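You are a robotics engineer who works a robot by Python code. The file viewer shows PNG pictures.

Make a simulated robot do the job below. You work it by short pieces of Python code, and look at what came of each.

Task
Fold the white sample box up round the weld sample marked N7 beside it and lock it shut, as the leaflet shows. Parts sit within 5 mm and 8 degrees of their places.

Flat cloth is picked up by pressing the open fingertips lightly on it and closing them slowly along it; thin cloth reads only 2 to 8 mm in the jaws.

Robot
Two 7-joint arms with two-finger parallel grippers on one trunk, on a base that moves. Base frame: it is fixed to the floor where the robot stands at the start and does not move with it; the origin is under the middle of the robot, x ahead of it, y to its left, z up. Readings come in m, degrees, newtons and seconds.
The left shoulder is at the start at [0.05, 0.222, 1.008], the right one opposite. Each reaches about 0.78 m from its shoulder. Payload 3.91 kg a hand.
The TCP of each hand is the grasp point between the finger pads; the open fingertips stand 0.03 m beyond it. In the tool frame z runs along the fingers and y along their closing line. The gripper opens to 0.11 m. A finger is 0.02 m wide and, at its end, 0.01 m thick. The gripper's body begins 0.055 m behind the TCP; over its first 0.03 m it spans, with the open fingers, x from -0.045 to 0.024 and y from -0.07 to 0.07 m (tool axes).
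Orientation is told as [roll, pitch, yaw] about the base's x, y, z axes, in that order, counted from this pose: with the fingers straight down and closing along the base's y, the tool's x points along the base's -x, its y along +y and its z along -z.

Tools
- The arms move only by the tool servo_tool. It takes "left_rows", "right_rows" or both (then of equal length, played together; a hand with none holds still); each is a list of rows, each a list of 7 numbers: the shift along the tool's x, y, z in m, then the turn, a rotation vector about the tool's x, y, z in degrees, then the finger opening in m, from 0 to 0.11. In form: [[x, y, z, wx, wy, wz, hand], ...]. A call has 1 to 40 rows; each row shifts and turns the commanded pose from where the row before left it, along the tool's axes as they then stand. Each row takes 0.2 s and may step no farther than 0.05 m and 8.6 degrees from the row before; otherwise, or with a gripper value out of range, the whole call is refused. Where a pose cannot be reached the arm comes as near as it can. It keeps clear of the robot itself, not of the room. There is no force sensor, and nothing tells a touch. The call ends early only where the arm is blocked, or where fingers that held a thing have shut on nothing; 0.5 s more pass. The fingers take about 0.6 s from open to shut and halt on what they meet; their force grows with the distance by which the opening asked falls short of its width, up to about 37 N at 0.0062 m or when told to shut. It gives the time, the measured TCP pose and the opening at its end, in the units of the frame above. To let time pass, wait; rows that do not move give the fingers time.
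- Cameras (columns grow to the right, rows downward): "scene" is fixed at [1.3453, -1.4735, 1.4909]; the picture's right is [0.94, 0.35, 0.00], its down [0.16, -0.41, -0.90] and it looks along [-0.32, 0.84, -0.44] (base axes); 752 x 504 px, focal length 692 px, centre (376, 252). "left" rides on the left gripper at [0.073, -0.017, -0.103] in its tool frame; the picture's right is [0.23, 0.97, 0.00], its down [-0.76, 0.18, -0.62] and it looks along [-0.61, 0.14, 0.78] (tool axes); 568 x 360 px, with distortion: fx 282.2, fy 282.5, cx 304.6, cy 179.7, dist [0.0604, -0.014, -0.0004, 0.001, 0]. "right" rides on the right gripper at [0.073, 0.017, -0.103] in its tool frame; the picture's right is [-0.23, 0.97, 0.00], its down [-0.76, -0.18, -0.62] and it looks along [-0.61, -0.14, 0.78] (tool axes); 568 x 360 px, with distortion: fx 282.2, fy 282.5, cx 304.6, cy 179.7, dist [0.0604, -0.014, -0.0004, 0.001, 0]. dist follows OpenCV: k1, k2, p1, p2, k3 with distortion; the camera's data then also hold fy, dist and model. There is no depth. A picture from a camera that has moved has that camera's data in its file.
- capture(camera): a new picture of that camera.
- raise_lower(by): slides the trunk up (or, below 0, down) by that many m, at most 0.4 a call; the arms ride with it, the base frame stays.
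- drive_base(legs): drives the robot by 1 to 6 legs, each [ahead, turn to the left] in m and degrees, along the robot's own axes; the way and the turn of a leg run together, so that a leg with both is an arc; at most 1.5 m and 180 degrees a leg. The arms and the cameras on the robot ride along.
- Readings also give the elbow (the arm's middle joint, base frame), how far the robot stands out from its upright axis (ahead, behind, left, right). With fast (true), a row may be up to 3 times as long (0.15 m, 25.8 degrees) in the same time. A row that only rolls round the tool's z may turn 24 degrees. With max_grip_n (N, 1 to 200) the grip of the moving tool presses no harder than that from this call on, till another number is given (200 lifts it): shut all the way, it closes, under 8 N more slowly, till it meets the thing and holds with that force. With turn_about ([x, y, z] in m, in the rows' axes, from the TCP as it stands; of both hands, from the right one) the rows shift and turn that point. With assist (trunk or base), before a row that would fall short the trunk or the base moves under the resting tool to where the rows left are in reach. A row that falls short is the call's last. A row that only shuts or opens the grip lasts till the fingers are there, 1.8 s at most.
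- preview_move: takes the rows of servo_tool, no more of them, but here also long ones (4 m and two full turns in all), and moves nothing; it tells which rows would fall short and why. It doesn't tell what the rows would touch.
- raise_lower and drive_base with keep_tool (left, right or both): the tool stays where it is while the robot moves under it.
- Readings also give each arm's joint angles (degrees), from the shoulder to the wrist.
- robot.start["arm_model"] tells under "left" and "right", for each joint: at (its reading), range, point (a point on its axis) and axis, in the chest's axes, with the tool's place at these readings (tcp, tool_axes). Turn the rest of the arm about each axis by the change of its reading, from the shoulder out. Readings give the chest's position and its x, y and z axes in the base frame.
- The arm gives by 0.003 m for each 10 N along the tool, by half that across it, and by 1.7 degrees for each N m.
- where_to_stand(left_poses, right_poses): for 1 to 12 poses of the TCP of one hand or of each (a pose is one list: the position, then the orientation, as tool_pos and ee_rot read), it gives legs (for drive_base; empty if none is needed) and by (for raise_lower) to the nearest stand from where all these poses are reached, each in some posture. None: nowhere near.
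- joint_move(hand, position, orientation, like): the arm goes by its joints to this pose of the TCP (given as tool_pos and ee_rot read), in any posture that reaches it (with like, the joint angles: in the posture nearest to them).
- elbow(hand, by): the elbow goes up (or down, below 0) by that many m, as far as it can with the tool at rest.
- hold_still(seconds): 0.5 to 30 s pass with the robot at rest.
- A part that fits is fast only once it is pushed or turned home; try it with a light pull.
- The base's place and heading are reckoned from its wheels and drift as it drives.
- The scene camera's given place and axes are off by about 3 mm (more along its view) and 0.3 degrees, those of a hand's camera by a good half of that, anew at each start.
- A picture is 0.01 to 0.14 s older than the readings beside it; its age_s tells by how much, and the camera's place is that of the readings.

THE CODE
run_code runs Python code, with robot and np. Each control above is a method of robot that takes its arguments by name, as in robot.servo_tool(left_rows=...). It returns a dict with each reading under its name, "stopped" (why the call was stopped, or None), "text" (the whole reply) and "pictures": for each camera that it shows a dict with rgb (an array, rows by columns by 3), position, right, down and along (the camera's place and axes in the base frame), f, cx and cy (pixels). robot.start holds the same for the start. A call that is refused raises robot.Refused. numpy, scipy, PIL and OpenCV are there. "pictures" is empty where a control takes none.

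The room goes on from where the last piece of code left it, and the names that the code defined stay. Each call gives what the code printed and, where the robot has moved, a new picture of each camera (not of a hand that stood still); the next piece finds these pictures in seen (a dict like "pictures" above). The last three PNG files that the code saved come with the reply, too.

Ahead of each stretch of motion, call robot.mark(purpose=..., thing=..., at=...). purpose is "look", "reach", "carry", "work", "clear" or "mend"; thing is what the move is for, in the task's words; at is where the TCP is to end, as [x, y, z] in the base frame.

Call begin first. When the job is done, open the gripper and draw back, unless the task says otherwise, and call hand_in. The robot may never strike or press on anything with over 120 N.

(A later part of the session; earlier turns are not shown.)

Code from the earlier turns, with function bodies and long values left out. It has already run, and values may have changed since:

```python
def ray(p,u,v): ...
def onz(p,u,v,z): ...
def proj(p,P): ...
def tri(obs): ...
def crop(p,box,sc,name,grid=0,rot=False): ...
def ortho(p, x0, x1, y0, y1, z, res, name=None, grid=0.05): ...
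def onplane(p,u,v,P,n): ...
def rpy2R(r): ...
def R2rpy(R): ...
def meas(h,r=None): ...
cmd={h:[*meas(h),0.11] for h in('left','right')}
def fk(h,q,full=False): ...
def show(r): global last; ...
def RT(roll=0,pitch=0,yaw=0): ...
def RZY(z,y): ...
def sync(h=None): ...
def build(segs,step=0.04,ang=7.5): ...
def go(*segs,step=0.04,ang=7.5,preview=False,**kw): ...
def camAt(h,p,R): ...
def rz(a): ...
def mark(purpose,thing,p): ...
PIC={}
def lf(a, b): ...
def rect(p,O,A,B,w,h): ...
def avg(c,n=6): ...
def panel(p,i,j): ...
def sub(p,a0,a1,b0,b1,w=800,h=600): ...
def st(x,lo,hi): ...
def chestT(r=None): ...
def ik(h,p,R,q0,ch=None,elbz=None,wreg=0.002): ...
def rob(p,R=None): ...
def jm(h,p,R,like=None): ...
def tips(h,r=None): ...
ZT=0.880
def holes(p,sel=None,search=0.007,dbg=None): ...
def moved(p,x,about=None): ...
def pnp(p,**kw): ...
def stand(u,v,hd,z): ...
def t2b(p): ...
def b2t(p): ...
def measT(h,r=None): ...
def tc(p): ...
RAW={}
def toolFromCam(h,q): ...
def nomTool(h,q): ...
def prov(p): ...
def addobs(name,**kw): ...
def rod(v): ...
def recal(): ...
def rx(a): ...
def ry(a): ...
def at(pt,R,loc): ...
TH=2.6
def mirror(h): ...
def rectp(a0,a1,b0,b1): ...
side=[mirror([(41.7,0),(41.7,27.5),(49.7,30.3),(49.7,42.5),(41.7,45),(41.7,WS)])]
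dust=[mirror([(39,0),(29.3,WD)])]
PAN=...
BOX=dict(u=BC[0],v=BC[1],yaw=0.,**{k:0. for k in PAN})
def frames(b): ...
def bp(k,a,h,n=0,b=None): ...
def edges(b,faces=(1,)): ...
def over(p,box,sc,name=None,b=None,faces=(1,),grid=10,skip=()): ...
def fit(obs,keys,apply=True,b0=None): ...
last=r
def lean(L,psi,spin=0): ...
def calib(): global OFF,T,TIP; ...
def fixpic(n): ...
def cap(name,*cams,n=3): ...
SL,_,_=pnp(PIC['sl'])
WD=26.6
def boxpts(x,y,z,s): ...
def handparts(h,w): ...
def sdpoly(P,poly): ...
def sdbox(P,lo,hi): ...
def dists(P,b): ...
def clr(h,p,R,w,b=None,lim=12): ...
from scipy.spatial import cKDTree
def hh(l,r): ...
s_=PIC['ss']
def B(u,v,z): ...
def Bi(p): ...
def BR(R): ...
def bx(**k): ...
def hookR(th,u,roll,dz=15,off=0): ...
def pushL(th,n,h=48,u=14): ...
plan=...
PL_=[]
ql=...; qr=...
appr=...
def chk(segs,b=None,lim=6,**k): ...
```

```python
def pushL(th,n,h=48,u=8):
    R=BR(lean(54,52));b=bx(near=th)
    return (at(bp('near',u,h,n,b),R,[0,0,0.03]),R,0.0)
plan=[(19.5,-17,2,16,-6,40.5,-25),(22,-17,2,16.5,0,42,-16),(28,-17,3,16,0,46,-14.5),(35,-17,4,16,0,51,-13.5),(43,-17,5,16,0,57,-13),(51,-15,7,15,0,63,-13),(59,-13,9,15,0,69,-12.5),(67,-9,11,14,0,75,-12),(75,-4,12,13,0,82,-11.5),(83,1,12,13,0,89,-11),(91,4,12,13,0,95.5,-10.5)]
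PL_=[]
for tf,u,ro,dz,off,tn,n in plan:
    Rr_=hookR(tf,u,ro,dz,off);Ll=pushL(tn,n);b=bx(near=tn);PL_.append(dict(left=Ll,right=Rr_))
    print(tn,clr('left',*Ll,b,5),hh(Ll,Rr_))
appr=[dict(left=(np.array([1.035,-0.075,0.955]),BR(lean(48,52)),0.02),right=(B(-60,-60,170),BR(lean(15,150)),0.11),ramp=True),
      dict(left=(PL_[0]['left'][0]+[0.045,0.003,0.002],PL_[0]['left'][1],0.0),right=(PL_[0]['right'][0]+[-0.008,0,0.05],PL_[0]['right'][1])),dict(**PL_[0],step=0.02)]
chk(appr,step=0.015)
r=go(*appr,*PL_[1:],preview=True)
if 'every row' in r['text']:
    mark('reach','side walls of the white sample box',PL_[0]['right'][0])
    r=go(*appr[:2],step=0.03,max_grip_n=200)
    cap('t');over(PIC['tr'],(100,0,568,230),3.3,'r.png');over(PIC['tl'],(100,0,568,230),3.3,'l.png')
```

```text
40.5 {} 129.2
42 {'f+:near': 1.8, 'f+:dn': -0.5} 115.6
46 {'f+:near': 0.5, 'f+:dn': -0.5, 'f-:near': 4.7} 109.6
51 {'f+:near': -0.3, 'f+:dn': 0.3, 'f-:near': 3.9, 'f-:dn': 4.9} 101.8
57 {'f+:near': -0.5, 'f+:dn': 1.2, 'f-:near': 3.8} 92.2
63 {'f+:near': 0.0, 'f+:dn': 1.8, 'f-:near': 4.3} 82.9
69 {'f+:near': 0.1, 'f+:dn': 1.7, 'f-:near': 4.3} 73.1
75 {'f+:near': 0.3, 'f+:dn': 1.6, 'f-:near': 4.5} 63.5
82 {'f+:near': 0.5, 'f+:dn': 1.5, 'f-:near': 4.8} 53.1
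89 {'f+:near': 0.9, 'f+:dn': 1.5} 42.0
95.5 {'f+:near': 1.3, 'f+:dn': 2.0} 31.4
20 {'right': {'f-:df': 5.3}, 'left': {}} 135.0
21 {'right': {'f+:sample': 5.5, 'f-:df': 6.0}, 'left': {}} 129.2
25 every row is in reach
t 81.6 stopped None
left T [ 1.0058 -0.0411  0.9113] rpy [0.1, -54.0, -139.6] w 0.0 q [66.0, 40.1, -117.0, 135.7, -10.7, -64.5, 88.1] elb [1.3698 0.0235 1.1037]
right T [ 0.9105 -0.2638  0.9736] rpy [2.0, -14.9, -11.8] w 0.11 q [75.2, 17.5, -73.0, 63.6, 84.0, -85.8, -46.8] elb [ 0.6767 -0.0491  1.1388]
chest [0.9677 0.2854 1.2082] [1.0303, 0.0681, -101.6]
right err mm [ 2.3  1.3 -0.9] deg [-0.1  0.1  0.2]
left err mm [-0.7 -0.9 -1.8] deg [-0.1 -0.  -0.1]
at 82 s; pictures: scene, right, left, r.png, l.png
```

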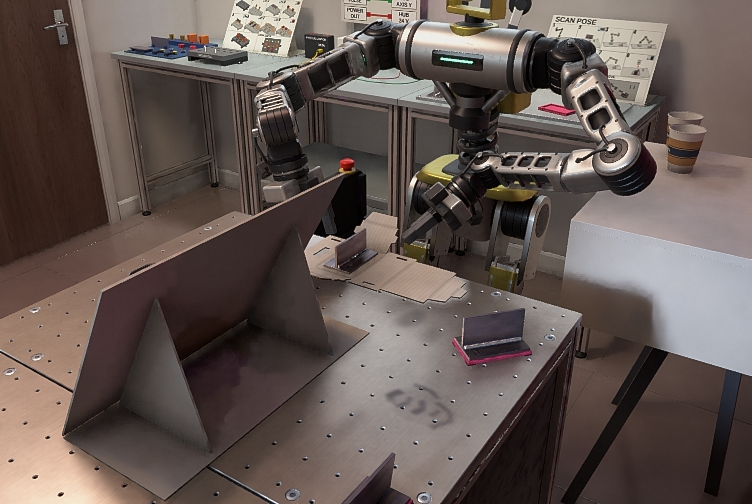

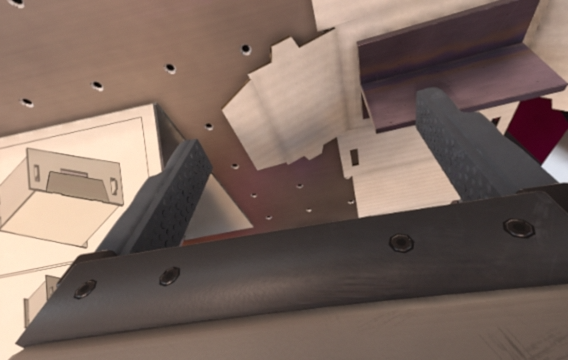

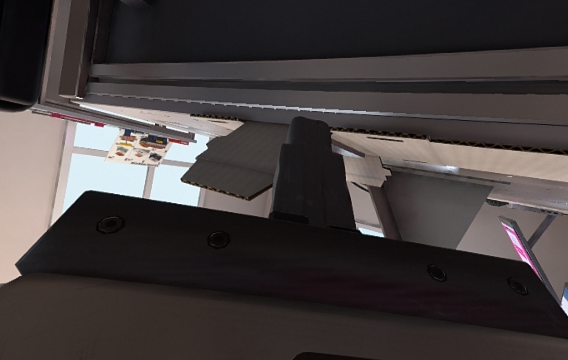

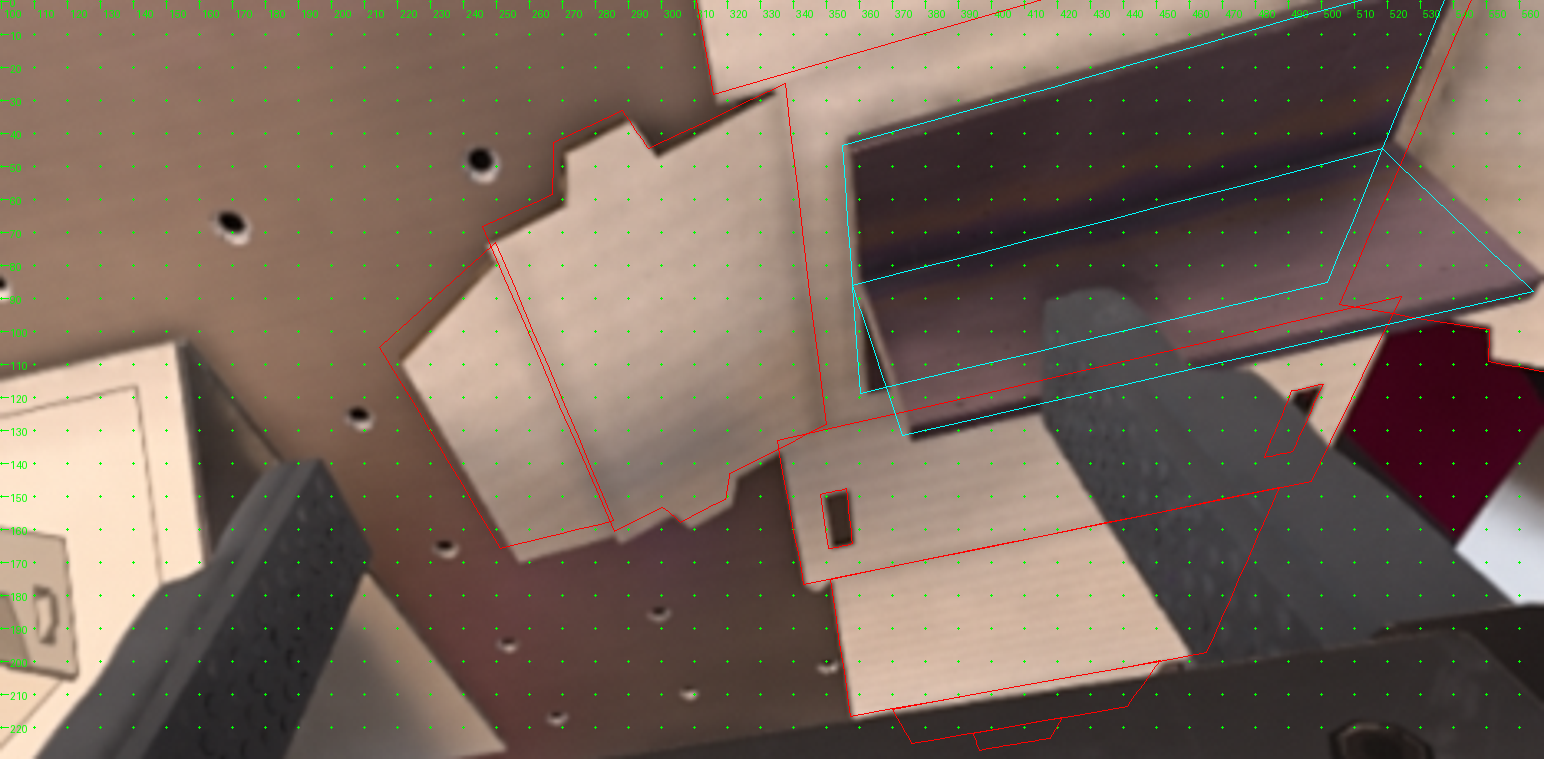

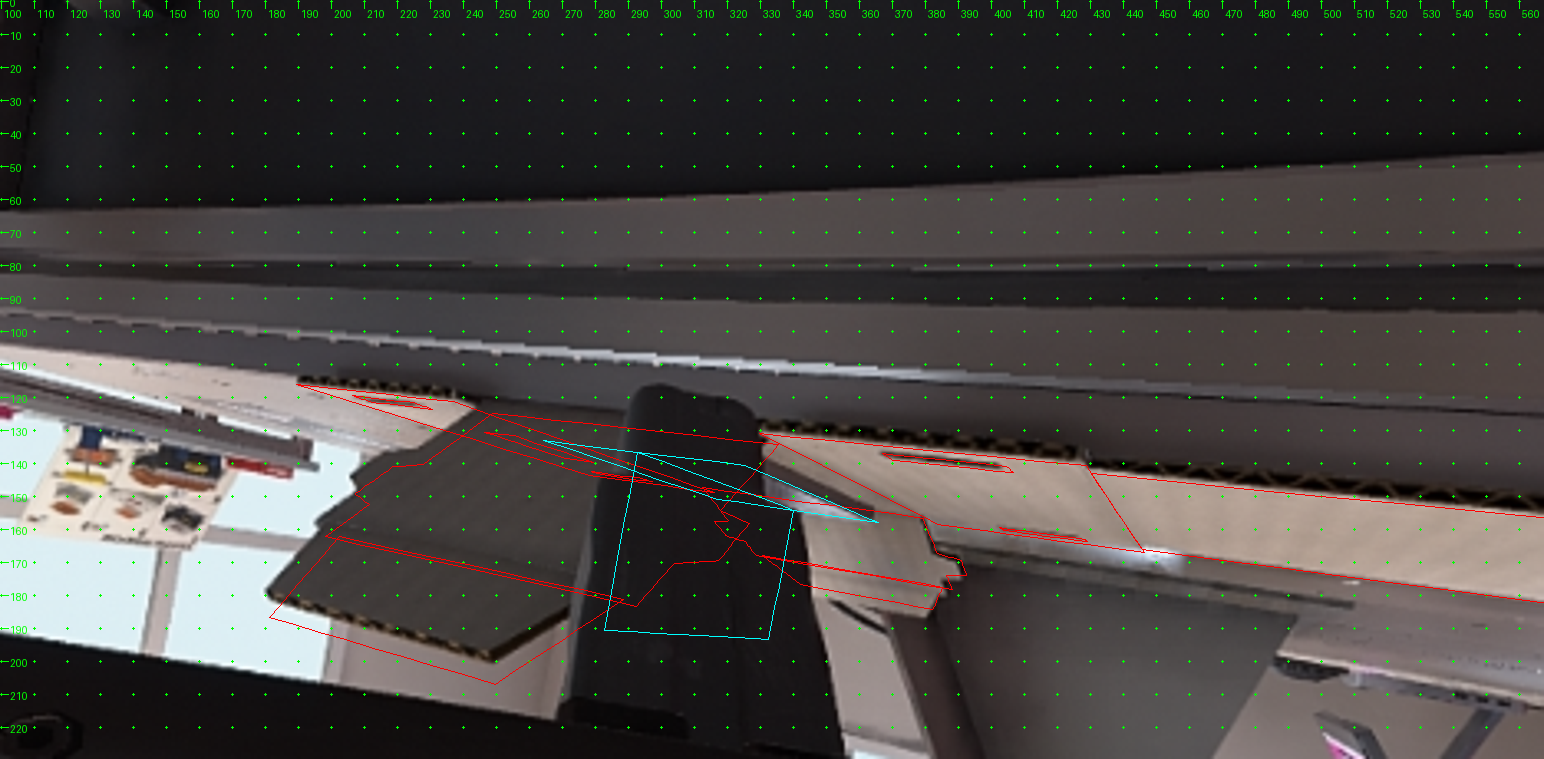

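```python
addobs('tr');recal()
for n in RAW: fixpic(n)
def nudge(name,f=0.7):
    for h in cmd:
        if name+h[0] in PIC:
            e=PIC[name+h[0]]['tool'][0]-cmd[h][0];cmd[h][0]=cmd[h][0]+f*e;print(h,'nudge',(e*1000).round(1))
nudge('t')
PL_[-2]['left']=pushL(89,-10.2);PL_[-1]['left']=pushL(95.5,-9.5)
mark('reach','side walls of the white sample box',PL_[0]['right'][0])
r=go(dict(**PL_[0],step=0.017))
mark('work','side walls of the white sample box',PL_[-1]['right'][0])
r=go(*PL_[1:])
BOX.update(far=88,df=10,near=95.5)
cap('u');over(PIC['ur'],(100,0,568,230),3.3,'r.png');over(PIC['ul'],(100,0,568,230),3.3,'l.png');over(PIC['us'],(290,180,470,310),8,'s.png')
```

```text
holes 9 shift mm [-0.8 -0.6  1.2] deg [0.21 0.17 0.02] rms px 0.18
mountL [ 0.6 -0.8 -0.2  3.7 -1.3 -1.3] mountR [-1.6  0.1  2.8  2.3 -1.9 -0.3] tip,hw,gap [ 0.4 -0.   0.8] z,rx,ry [-0.1 -0.6  0.5] xy yaw [-1.1  1.7  4. ] cost 211 945
left nudge [-1.9 -0.9 -2.3]
right nudge [ 1.8  1.7 -0.8]
t 83.4 stopped None
left T [ 0.962  -0.0427  0.9124] rpy [0.0, -54.0, -139.5] w 0.0 q [64.6, 30.3, -113.7, 131.6, -6.5, -69.7, 87.7] elb [1.3237 0.0005 1.0858]
right T [ 0.9161 -0.2625  0.9222] rpy [2.0, -14.9, -11.9] w 0.11 q [71.6, 15.6, -76.0, 59.9, 82.8, -80.1, -48.9] elb [ 0.6884 -0.0478  1.1207]
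chest [0.9674 0.2851 1.2081] [1.0303, 0.0681, -101.6]
right err mm [-0.   2.5 -2.2] deg [-0.1  0.1  0. ]
left err mm [0.4 0.5 1.3] deg [-0.   0.  -0.1]
t 86.0 stopped None
left T [ 0.9606 -0.0905  0.9491] rpy [0.1, -53.8, -139.6] w 0.0 q [72.7, 32.2, -108.6, 129.5, 5.6, -63.3, 84.0] elb [ 1.3332 -0.0145  1.1252]
right T [ 0.9343 -0.1823  0.9931] rpy [12.0, -14.6, -14.4] w 0.11 q [73.7, 20.3, -71.9, 79.6, 90.4, -92.8, -31.4] elb [ 0.6614 -0.0442  1.1336]
chest [0.9674 0.2853 1.2084] [1.0303, 0.0681, -101.6]
right err mm [-2.   0.1  0.4] deg [-0.4  0.1  0.1]
left err mm [-1.5  0.6  1.5] deg [ 0.1 -0.1 -0.1]
at 86 s; pictures: scene, right, left, r.png, l.png, s.png
```

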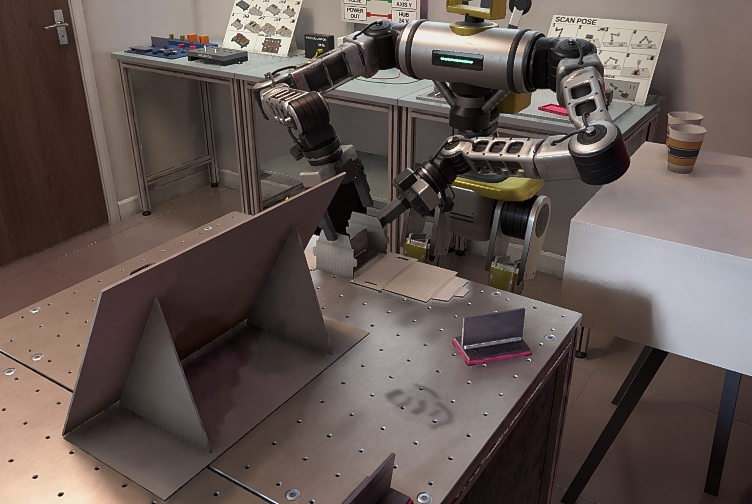

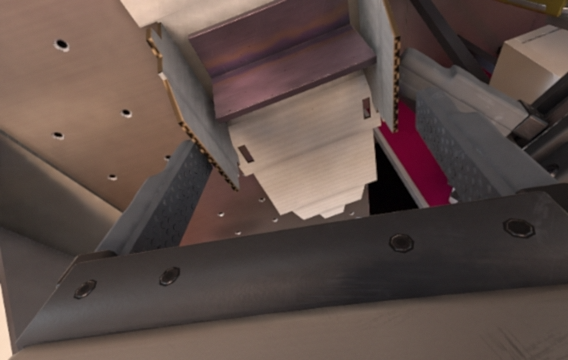

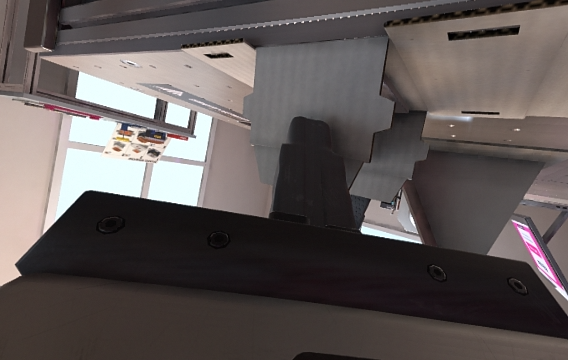

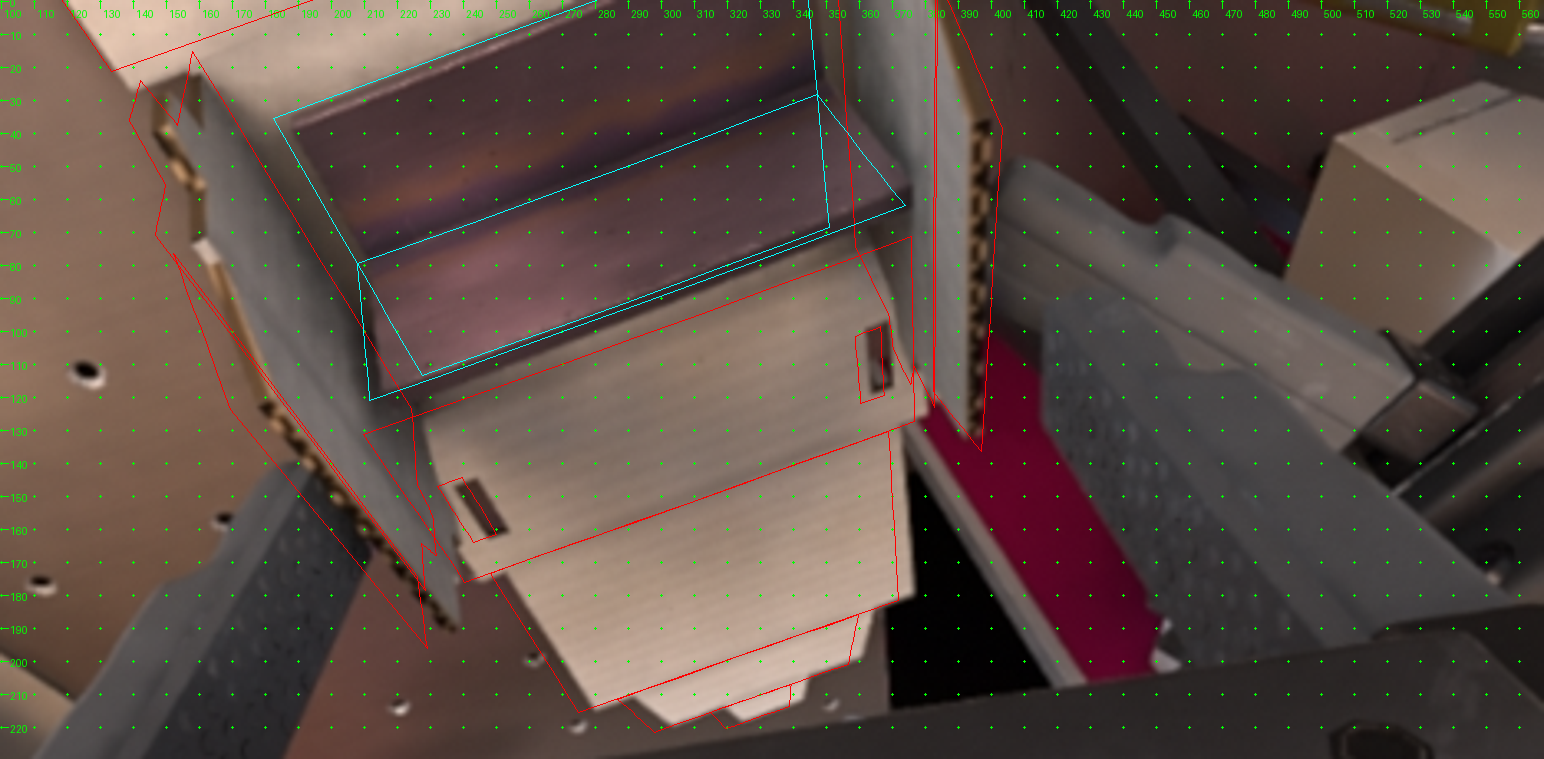

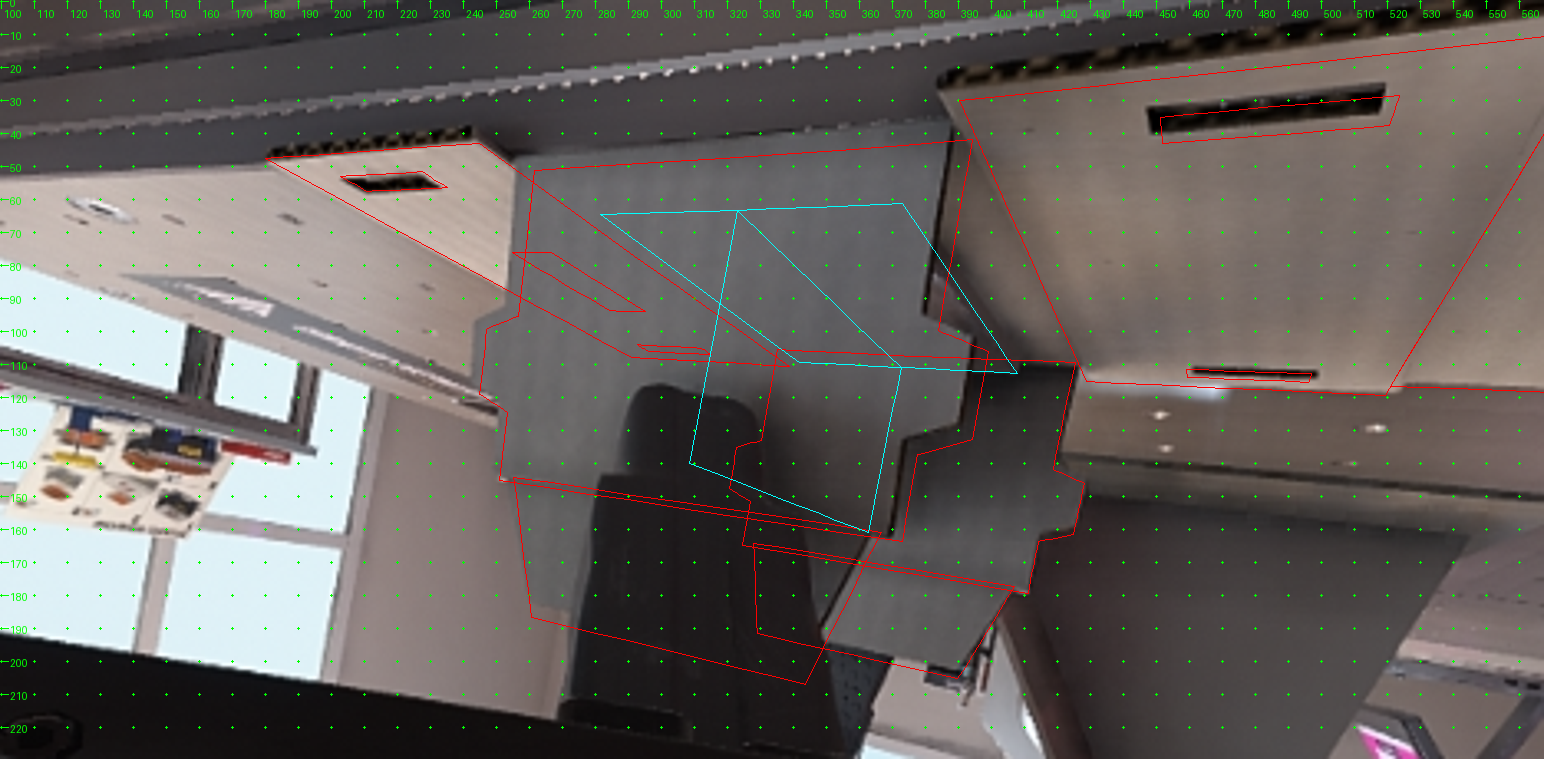

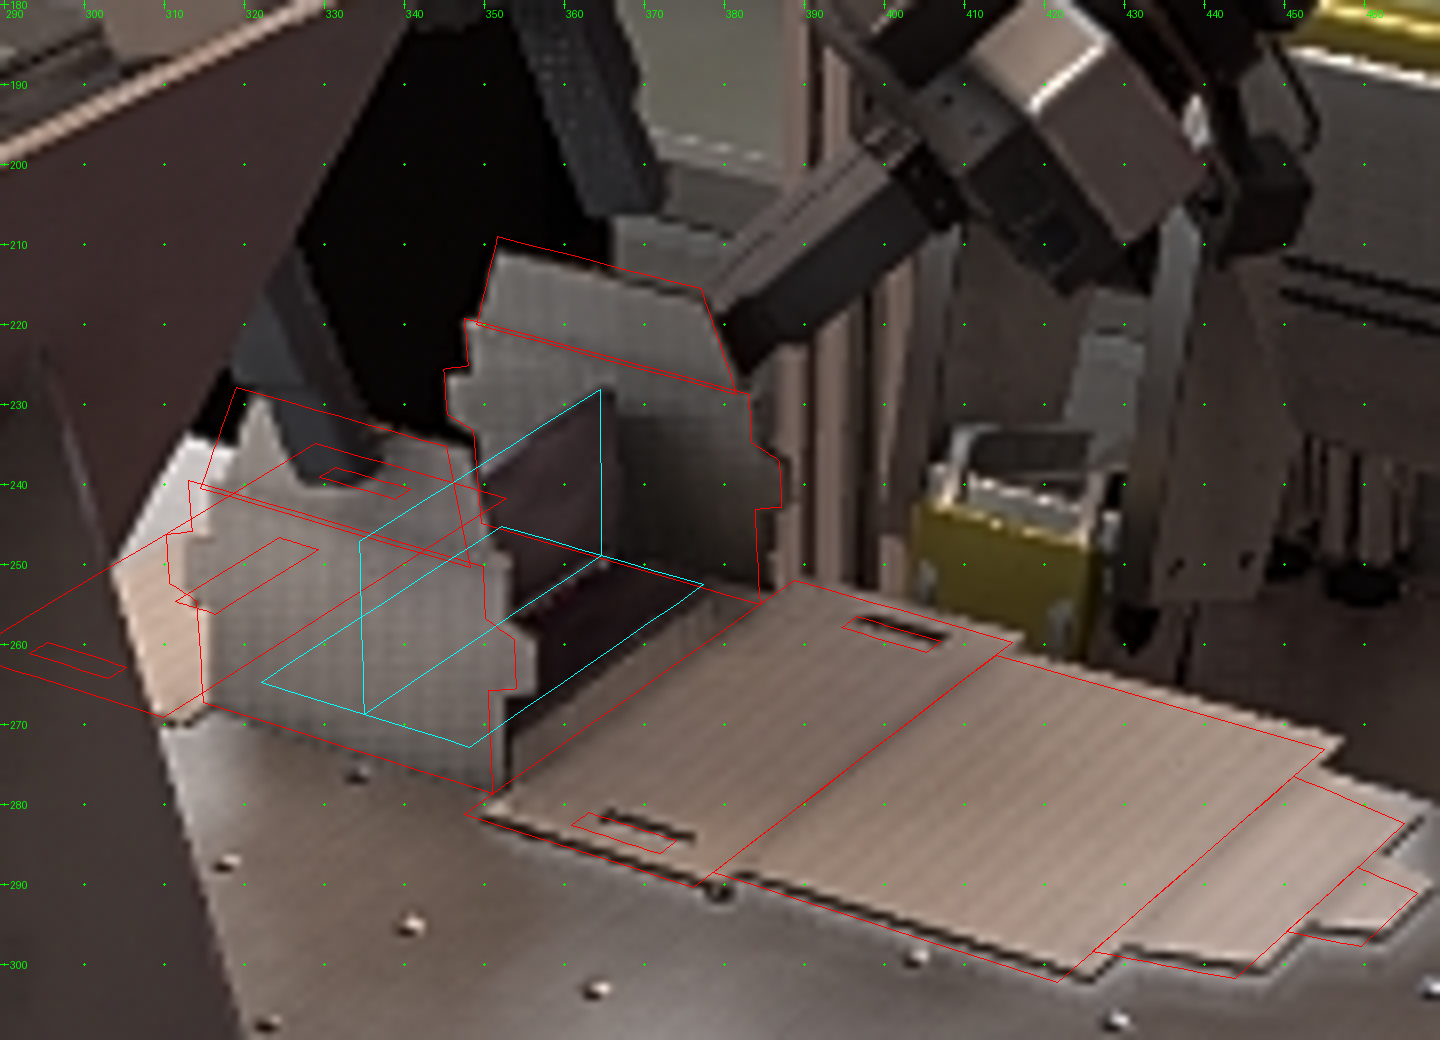

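```python
def frames(b):
    F={};O=np.array([b['u'],b['v'],ZT+TH/2000+b.get('z',0)])
    for k,(par,d,L,_) in PAN.items():
        o,R=(O,rz(b['yaw']+d-90)) if par=='base' else F[par]
        e=b.get('e_'+k,b['e'])*np.array([0,1,-1])/1000;Q=rx(b[k])
        F[k]=(o+R@([0,L/1000,0]+e-Q@e),R@Q)
    F['base']=(O,rz(b['yaw']));return F
BOX['e']=1.0
R_,L_,s_=PIC['ur'],PIC['ul'],PIC['us']
obs=[(R_,'front',-71,60,1.3,139.5,27),(R_,'base',-30,-50,5.3,188.5,39),(R_,'back',71,62,1.3,243.5,175.5),(R_,'back',-71,62,1.3,381.5,124.5),(R_,'lid',63,88,1.3,280,214.5),(R_,'lid',-63,88,1.3,376.5,179.5),
(R_,'far',41.5,59,0,161,73),(R_,'far',49.3,42.6,0,148.5,38),(R_,'df',29.4,WD,0,180.5,122),(R_,'df',-29.4,WD,0,236.5,191),(R_,'dn',-29.4,WD,0,396.5,36),(R_,'dn',29.4,WD,0,395,132),
(L_,'front',71,60,1.3,180,47.7),(L_,'back',-71,0,1.3,383.5,26.7),(L_,'near',49.3,29.8,-1.3,392.5,101),(L_,'near',49.3,42.6,-1.3,389.5,128.5),(L_,'near',41.5,59,-1.3,368,162.5),(L_,'near',-49.3,29.8,-1.3,243,97),(L_,'near',-41.5,59,-1.3,251,144.5),(L_,'dn',-29.4,WD,-1.3,260.5,183),(L_,'far',-49.3,29.8,0,429,146),(L_,'far',-41.5,59,0,412,179.5),(L_,'df',-29.4,WD,0,391,202.5),
(s_,'lid',63,88,1.3,425.3,301.3),(s_,'lid',-63,88,1.3,457.7,271.7),(s_,'dn',-29.4,WD,0,351.7,210.3),(s_,'dn',29.4,WD,0,376.8,216.5),(s_,'far',-49.3,29.8,0,356.3,266)]
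fit(obs,['u','v','yaw','near','dn','far','df','e'])
p,R=PIC['ur']['tool'];print('near pad',Bi(p+R@[0,0.055,0.03]),'far pad',Bi(p+R@[0,-0.055,0.03]),'near tip outer',Bi(bp('dn',0,WD,-1.3)),'far tip',Bi(bp('df',0,WD,-1.3)))
print(clr('right',p,R,0.11),clr('left',*PIC['ul']['tool'],0))
over(PIC['ur'],(120,0,440,230),5,'r.png',faces=(1,-1))
```

```text
{'u': 0.9513, 'v': -0.1704, 'yaw': 8.2, 'near': 89.2, 'dn': 25.6, 'far': 101.2, 'df': -48.2, 'e': 1.3} res [-87.7 -88.6  10.4  24.5  20.9   5.8  11.9  -2.3  20.9  -0.   17.6  -5.1
  30.2  18.7  26.8  27.1   0.7  26.    5.4  11.2  -1.    9.4   8.9   0.6
  15.5   6.8   5.7  -8.5   7.  -10.5   3.7  -8.5   0.9  -7.1   6.4  -2.3
  -2.1  -4.    7.   -1.7  23.6  -5.3  19.3  -3.3  24.2  -1.   13.8  -3.5
   4.9  -4.4   2.    1.8   4.3   0.8  10.9   0.3]
near pad [-2.2 49.1 95.8] far pad [-16.3 -57.7  73.7] near tip outer [ 0.  50.4 81. ] far tip [  0.  -64.2  77.1]
{'f-:df': -1.3} {'f+:near': -1.3, 'f+:dn': -1.3, 'f+:sample': 6.5, 'f-:near': -1.1, 'f-:dn': -1.0, 'f-:sample': 9.4}
at 86 s; pictures: r.png
```

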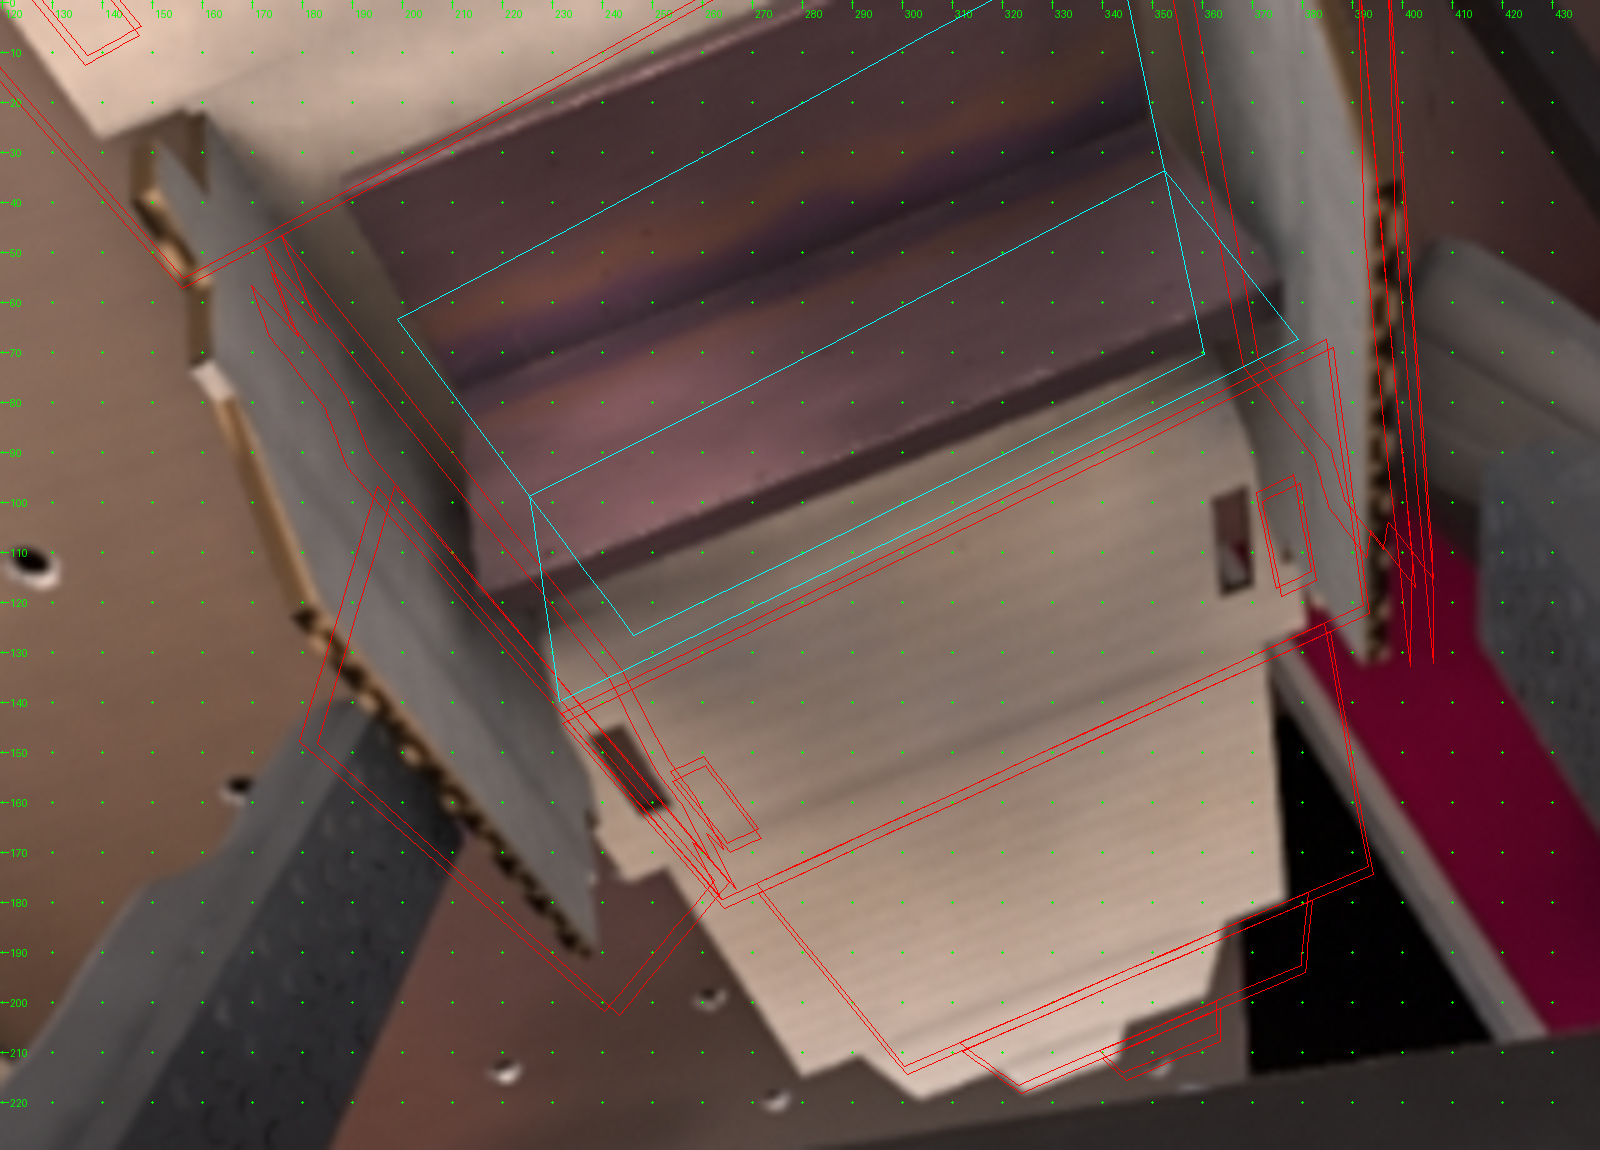

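```python
obs[0]=(R_,'front',-71,0,1.3,139.5,27)
BOX.update(u=0.94,v=-0.173,yaw=1.5,near=95,dn=0,far=90,df=10,e=1.0)
fit(obs,['u','v','yaw','near','dn','far','df','e'])
p,R=PIC['ur']['tool'];print('near pad',Bi(p+R@[0,0.055,0.03]),'far pad',Bi(p+R@[0,-0.055,0.03]),'near tip outer',Bi(bp('dn',0,WD,-1.3)),'far tip',Bi(bp('df',0,WD,-1.3)))
print(clr('right',p,R,0.11),clr('left',*PIC['ul']['tool'],0))
over(PIC['ur'],(120,0,440,230),5,'r.png',faces=(1,-1))
```

```text
{'u': 0.9404, 'v': -0.1721, 'yaw': 2.3, 'near': 98.0, 'dn': 2.3, 'far': 92.9, 'df': 2.6, 'e': 0.5} res [-1.5 -1.6 -2.5 -1.2  2.9  0.2  0.3 -0.3  1.5 -0.3  1.3 -0.9 -1.5 -2.6
 -0.2 -0.3 -0.1  1.2  2.4  2.8  0.3  0.3  0.2  1.8 -0.3  0.7  0.8 -0.4
  1.9  0.1  0.4  0.2  1.1 -2.   0.8 -0.1 -1.9 -1.4  0.1  1.5  1.3 -1.9
  0.4 -1.6 -0.2  2.4 -0.2 -0.6 -1.5 -0.4 -1.  -0.2 -0.2 -0.2  0.2 -0.6]
near pad [ 3.8 49.9 95.8] far pad [  0.7 -57.8  73.7] near tip outer [ 0.  47.4 84.1] far tip [  0.  -54.7  84.8]
{'f+:dn': 9.8, 'f-:far': 11.7, 'f-:df': 1.0} {'f+:near': 1.5, 'f+:dn': 1.5, 'f+:sample': 10.3, 'f-:near': 5.9, 'f-:dn': 5.9, 'f-:sample': 10.8}
at 86 s; pictures: r.png
```

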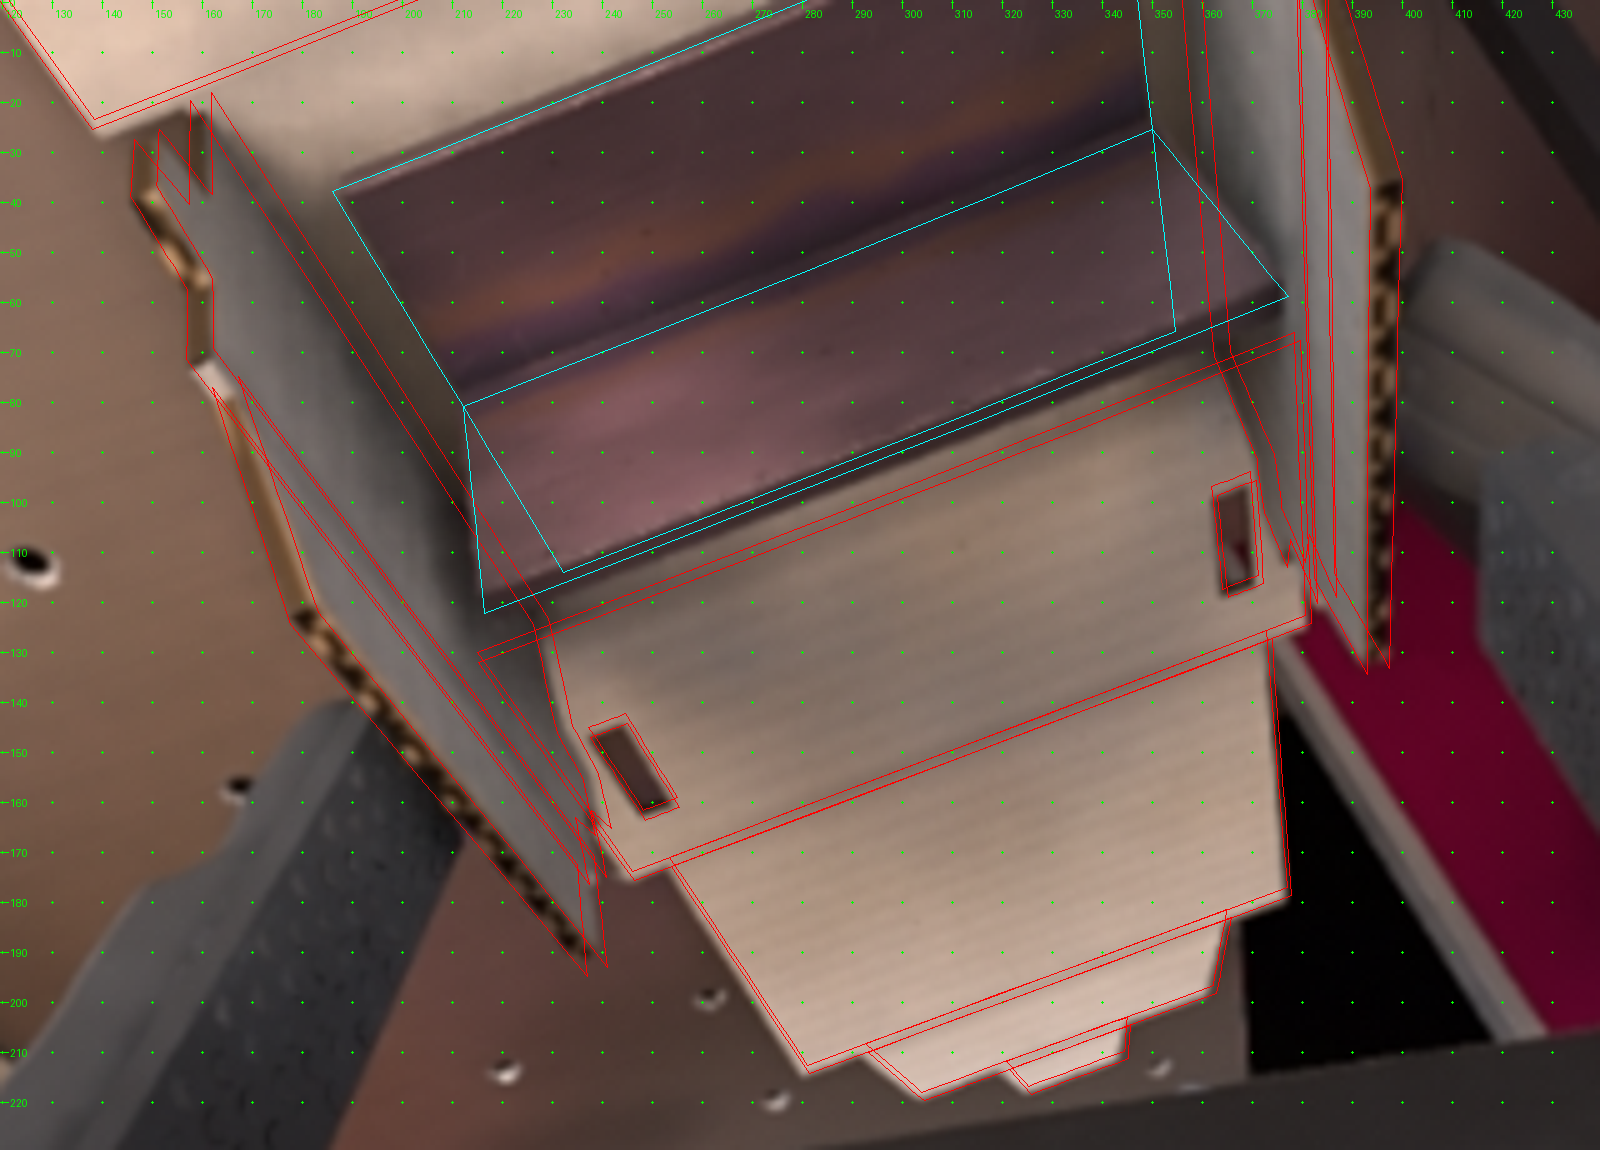

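```python
Rh=BR(lean(15,180));ph=at(B(5,0.3,72),Rh,[0,0,0.03])
mid=BR(rx(7)@lean(15,180))
mark('work','side walls of the white sample box',ph)
r=go(dict(right=(at(B(3,-55.3,73),mid,[0,-0.055,0.03]),mid)),dict(right=(ph,Rh),ang=3.6))
cap('v','right')
# left: ready pose under the overhang of back wall and lid
Rb=BR(lean(52,35))
for v in(80,84,88):
    pb=at(B(92,v,-12),Rb,[0,0,0.03]);print(v,clr('left',pb,Rb,0,lim=25))
print(Bi([1.04,-0.115,ZT]),ik('left',pb,Rb,last['left_joint angles']))
over(PIC['vr'],(120,0,480,230),4,'r.png')
```

```text
t 87.0 stopped None
left T [ 0.9605 -0.0904  0.9491] rpy [0.0, -53.9, -139.5] w 0.0 q [72.8, 32.2, -108.5, 129.6, 5.7, -63.4, 84.0] elb [ 1.3316 -0.011   1.1224]
right T [ 0.938  -0.1706  0.9811] rpy [-0.2, -15.1, -9.9] w 0.11 q [72.7, 25.2, -75.1, 93.1, 81.3, -84.4, -26.8] elb [ 0.6377 -0.0329  1.13  ]
chest [0.9672 0.2848 1.2063] [1.0303, 0.0681, -101.6]
right err mm [0.4 1.4 0.2] deg [-0.2 -0.1 -0.2]
80 {'f+:back': 0.8, 'f+:lid': 11.4, 'f+:table': 17.0, 'f-:back': 7.2, 'f-:lid': 21.4, 'f-:table': 23.0}
84 {'f+:back': 3.9, 'f+:lid': 14.7, 'f+:table': 20.9, 'f-:back': 10.6, 'f-:lid': 24.7}
88 {'f+:back': 7.5, 'f+:lid': 18.1, 'f+:table': 24.9, 'f-:back': 14.4}
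[101.8  53.    0. ] (array([  65.7,   55.3, -112.1,  127.7,   -0.8,  -30.4,   67. ]), 0.0, array([1.425, 0.073, 1.123]))
at 87 s; pictures: scene, right, r.png
```

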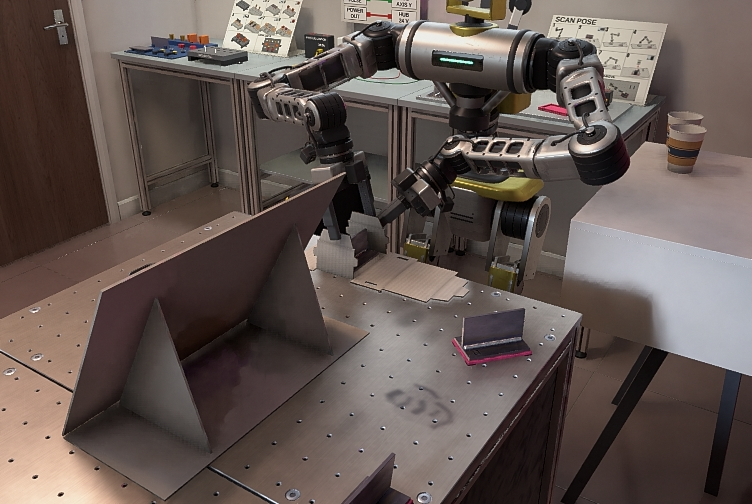

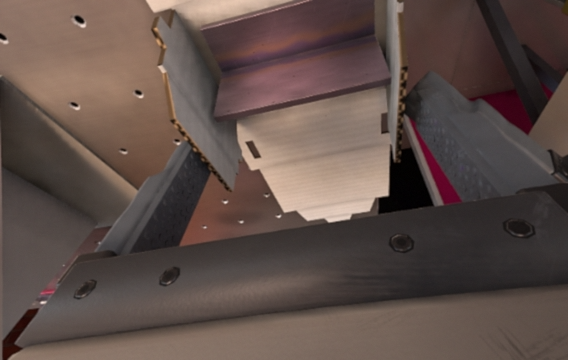

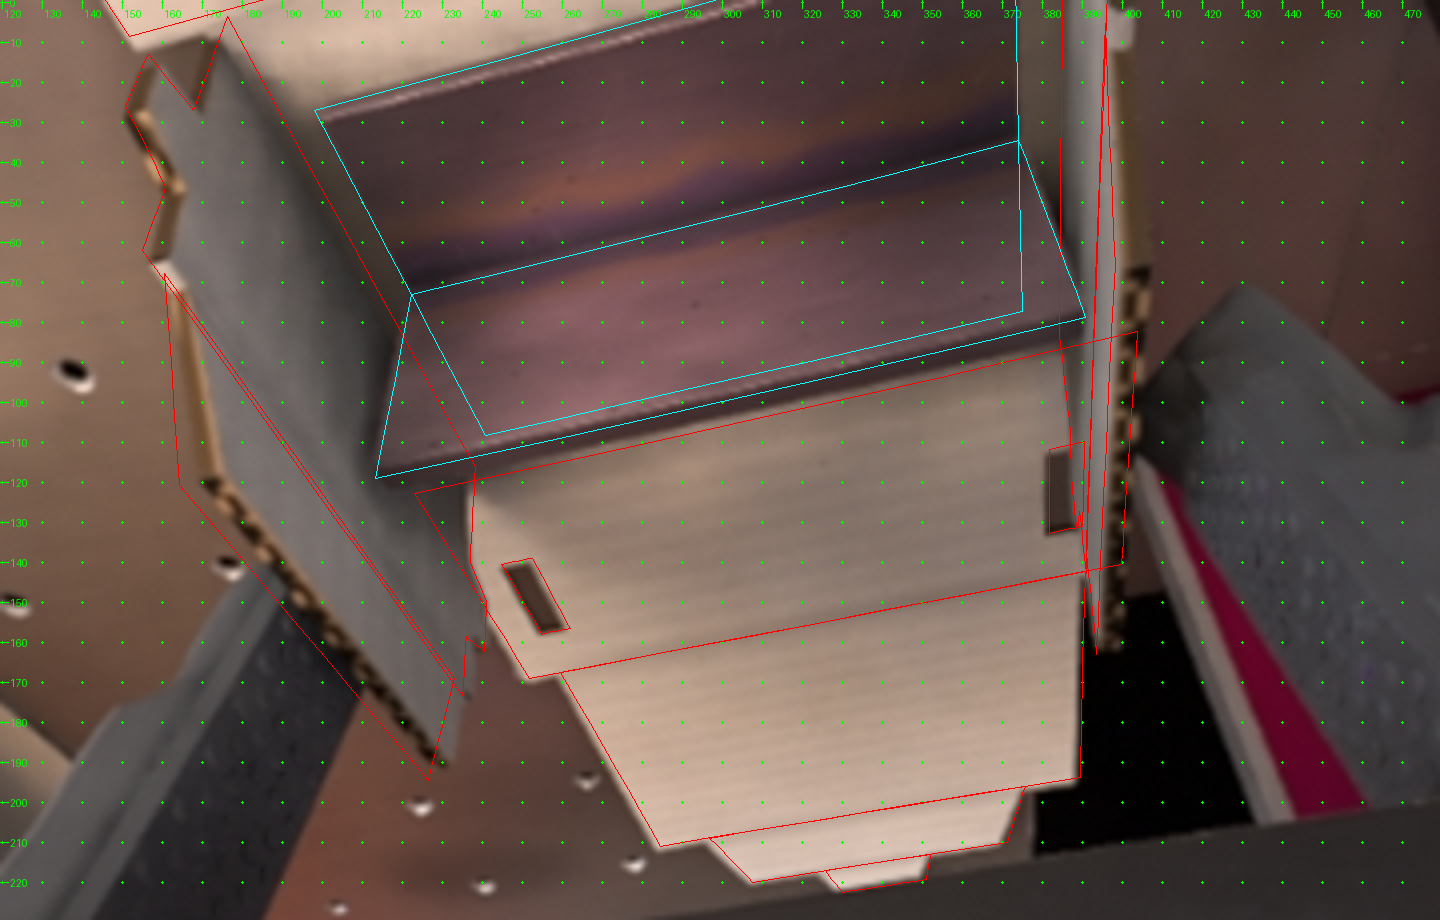

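```python
def touch(h,R,w,b,k,a,hh_,pans,loc=(0,0,0.03),sg=-1,n0=45,gap=0):
    "slide the hand along the panel's normal until it touches"
    P=np.vstack(list(handparts(h,w).values()))@R.T;n=n0
    for i in range(40):
        p=at(bp(k,a,hh_,sg*n,b),R,loc);D=dists(P+p,b);d=min(D[x].min() for x in pans)-gap
        if d<0.15: break
        n-=d
    return p,n
def liftL(th,v,psi,L=54,h=50):
    R=BR(lean(L,psi));b=bx(back=th);p,n=touch('left',R,0,b,'back',-v,h,('back','lid','tuck'));return (p,R,0.0),n,b
BOX.update(near=90,far=90,dn=50,df=50)
bplan=[(0,69,58),(8,68,58),(16,68,58),(24,68,58),(32,66,58),(40,64,57),(48,60,53),(55,52,47),(61,42,41),(66,32,35),(70,25,30)]
for a in bplan:
    P,n,b=liftL(*a);print(a,round(n,1),clr('left',*P,b,10),hh(P,cmd['right']))
P,n,b=liftL(0,69,58);ready=P[0]+BR(np.eye(3))@[0,0.02,0.0]
segs=[dict(left=(cmd['left'][0]+[0.012,0.02,0],)),dict(left=(cmd['left'][0]+[0.04,0.032,-0.012],),right=(cmd['right'][0]+[0,-0.001,0],None,0.104)),dict(left=(ready,P[1]),right=(None,None,0.074),ramp=True,n=5)]
chk(segs,bx(near=98,dn=0,df=0),lim=0.1)
r=go(*segs,*[dict(left=liftL(*a)[0]) for a in bplan],preview=True)
```

```text
(0, 69, 58) 18.4 {'f+:back': 0.0, 'f+:lid': 5.0, 'f+:table': 7.3, 'f-:back': 2.8} 101.4
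(8, 68, 58) 17.0 {'f+:back': 0.1, 'f+:lid': 4.1, 'f+:table': 6.3, 'f-:back': 1.5, 'f-:table': 9.8} 101.0
(16, 68, 58) 14.8 {'f+:back': -0.0, 'f+:lid': 3.7, 'f+:table': 9.8, 'f-:back': 0.4} 95.9
(24, 68, 58) 13.8 {'f+:back': 0.5, 'f+:lid': 4.4, 'f-:back': -0.0, 'f-:lid': 8.8} 90.1
(32, 66, 58) 15.5 {'f+:back': 2.2, 'f+:lid': 6.1, 'f-:back': -0.0, 'f-:lid': 7.2} 86.0
(40, 64, 57) 15.9 {'f+:back': 4.4, 'f+:lid': 6.3, 'f-:back': -0.0, 'f-:lid': 6.3} 80.5
(48, 60, 53) 15.3 {'f+:back': 6.0, 'f+:lid': 6.0, 'f-:back': 0.0, 'f-:lid': 4.8} 73.9
(55, 52, 47) 14.4 {'f+:back': 5.5, 'f+:lid': 6.6, 'f-:back': 0.0, 'f-:lid': 1.5, 'body:lid': 8.1} 67.7
(61, 42, 41) 13.5 {'f+:back': 4.7, 'f+:lid': 6.7, 'f-:back': 0.0, 'f-:lid': 2.1, 'body:lid': 4.8} 62.7
(66, 32, 35) 12.4 {'f+:back': 3.8, 'f+:lid': 6.3, 'f-:back': -0.0, 'f-:lid': 2.5, 'body:lid': 4.5} 59.8
(70, 25, 30) 11.8 {'f+:back': 3.3, 'f+:lid': 6.1, 'f-:back': -0.0, 'f-:lid': 2.9, 'body:lid': 7.5} 58.6
0 {'right': {'f-:df': -1.1}, 'left': {}} 21.8
1 {'right': {'f-:df': -1.1}, 'left': {}} 52.2
2 {'right': {'f+:dn': -1.3, 'f-:df': -0.5}, 'left': {}} 64.6
3 {'right': {'f+:dn': -1.3}, 'left': {}} 77.5
4 {'right': {'f+:dn': -1.3}, 'left': {}} 90.8
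5 {'right': {'f+:dn': -1.1}, 'left': {}} 104.2
6 {'right': {'f+:dn': -0.3}, 'left': {}} 117.6
18 every row is in reach
at 87 s; pictures: scene
```

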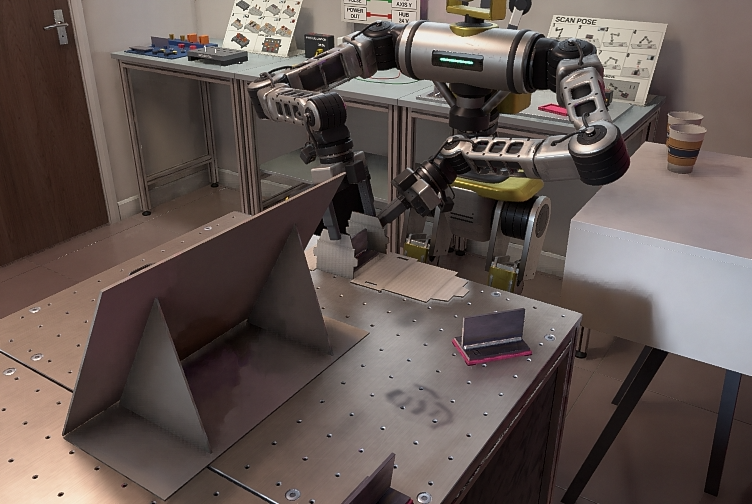

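```python
mark('reach','back wall of the white sample box',ready)
r=go(*segs,max_grip_n=15)
BOX.update(near=98,far=98,dn=45,df=45)
cap('w');over(PIC['wr'],(120,0,480,230),4,'r.png');over(PIC['ws'],(290,180,470,310),8,'s.png')
```

```text
t 88.8 stopped None
left T [ 1.0419 -0.0575  0.8807] rpy [-0.1, -54.1, -131.9] w 0.0 q [61.0, 44.9, -116.5, 131.3, -16.7, -63.2, 92.7] elb [1.3881 0.0448 1.0923]
right T [ 0.9366 -0.1707  0.9821] rpy [-0.2, -15.2, -9.8] w 0.0892 q [72.7, 25.2, -75.0, 92.9, 81.3, -84.4, -27.1] elb [ 0.6356 -0.0362  1.1292]
chest [0.9663 0.2849 1.2084] [1.0303, 0.0681, -101.6]
right err mm [-1.   2.3  1.2] deg [-0.2 -0.2 -0.1]
left err mm [0.1 0.8 0.2] deg [-0.1  0.1 -0.3]
at 89 s; pictures: scene, right, left, r.png, s.png
```

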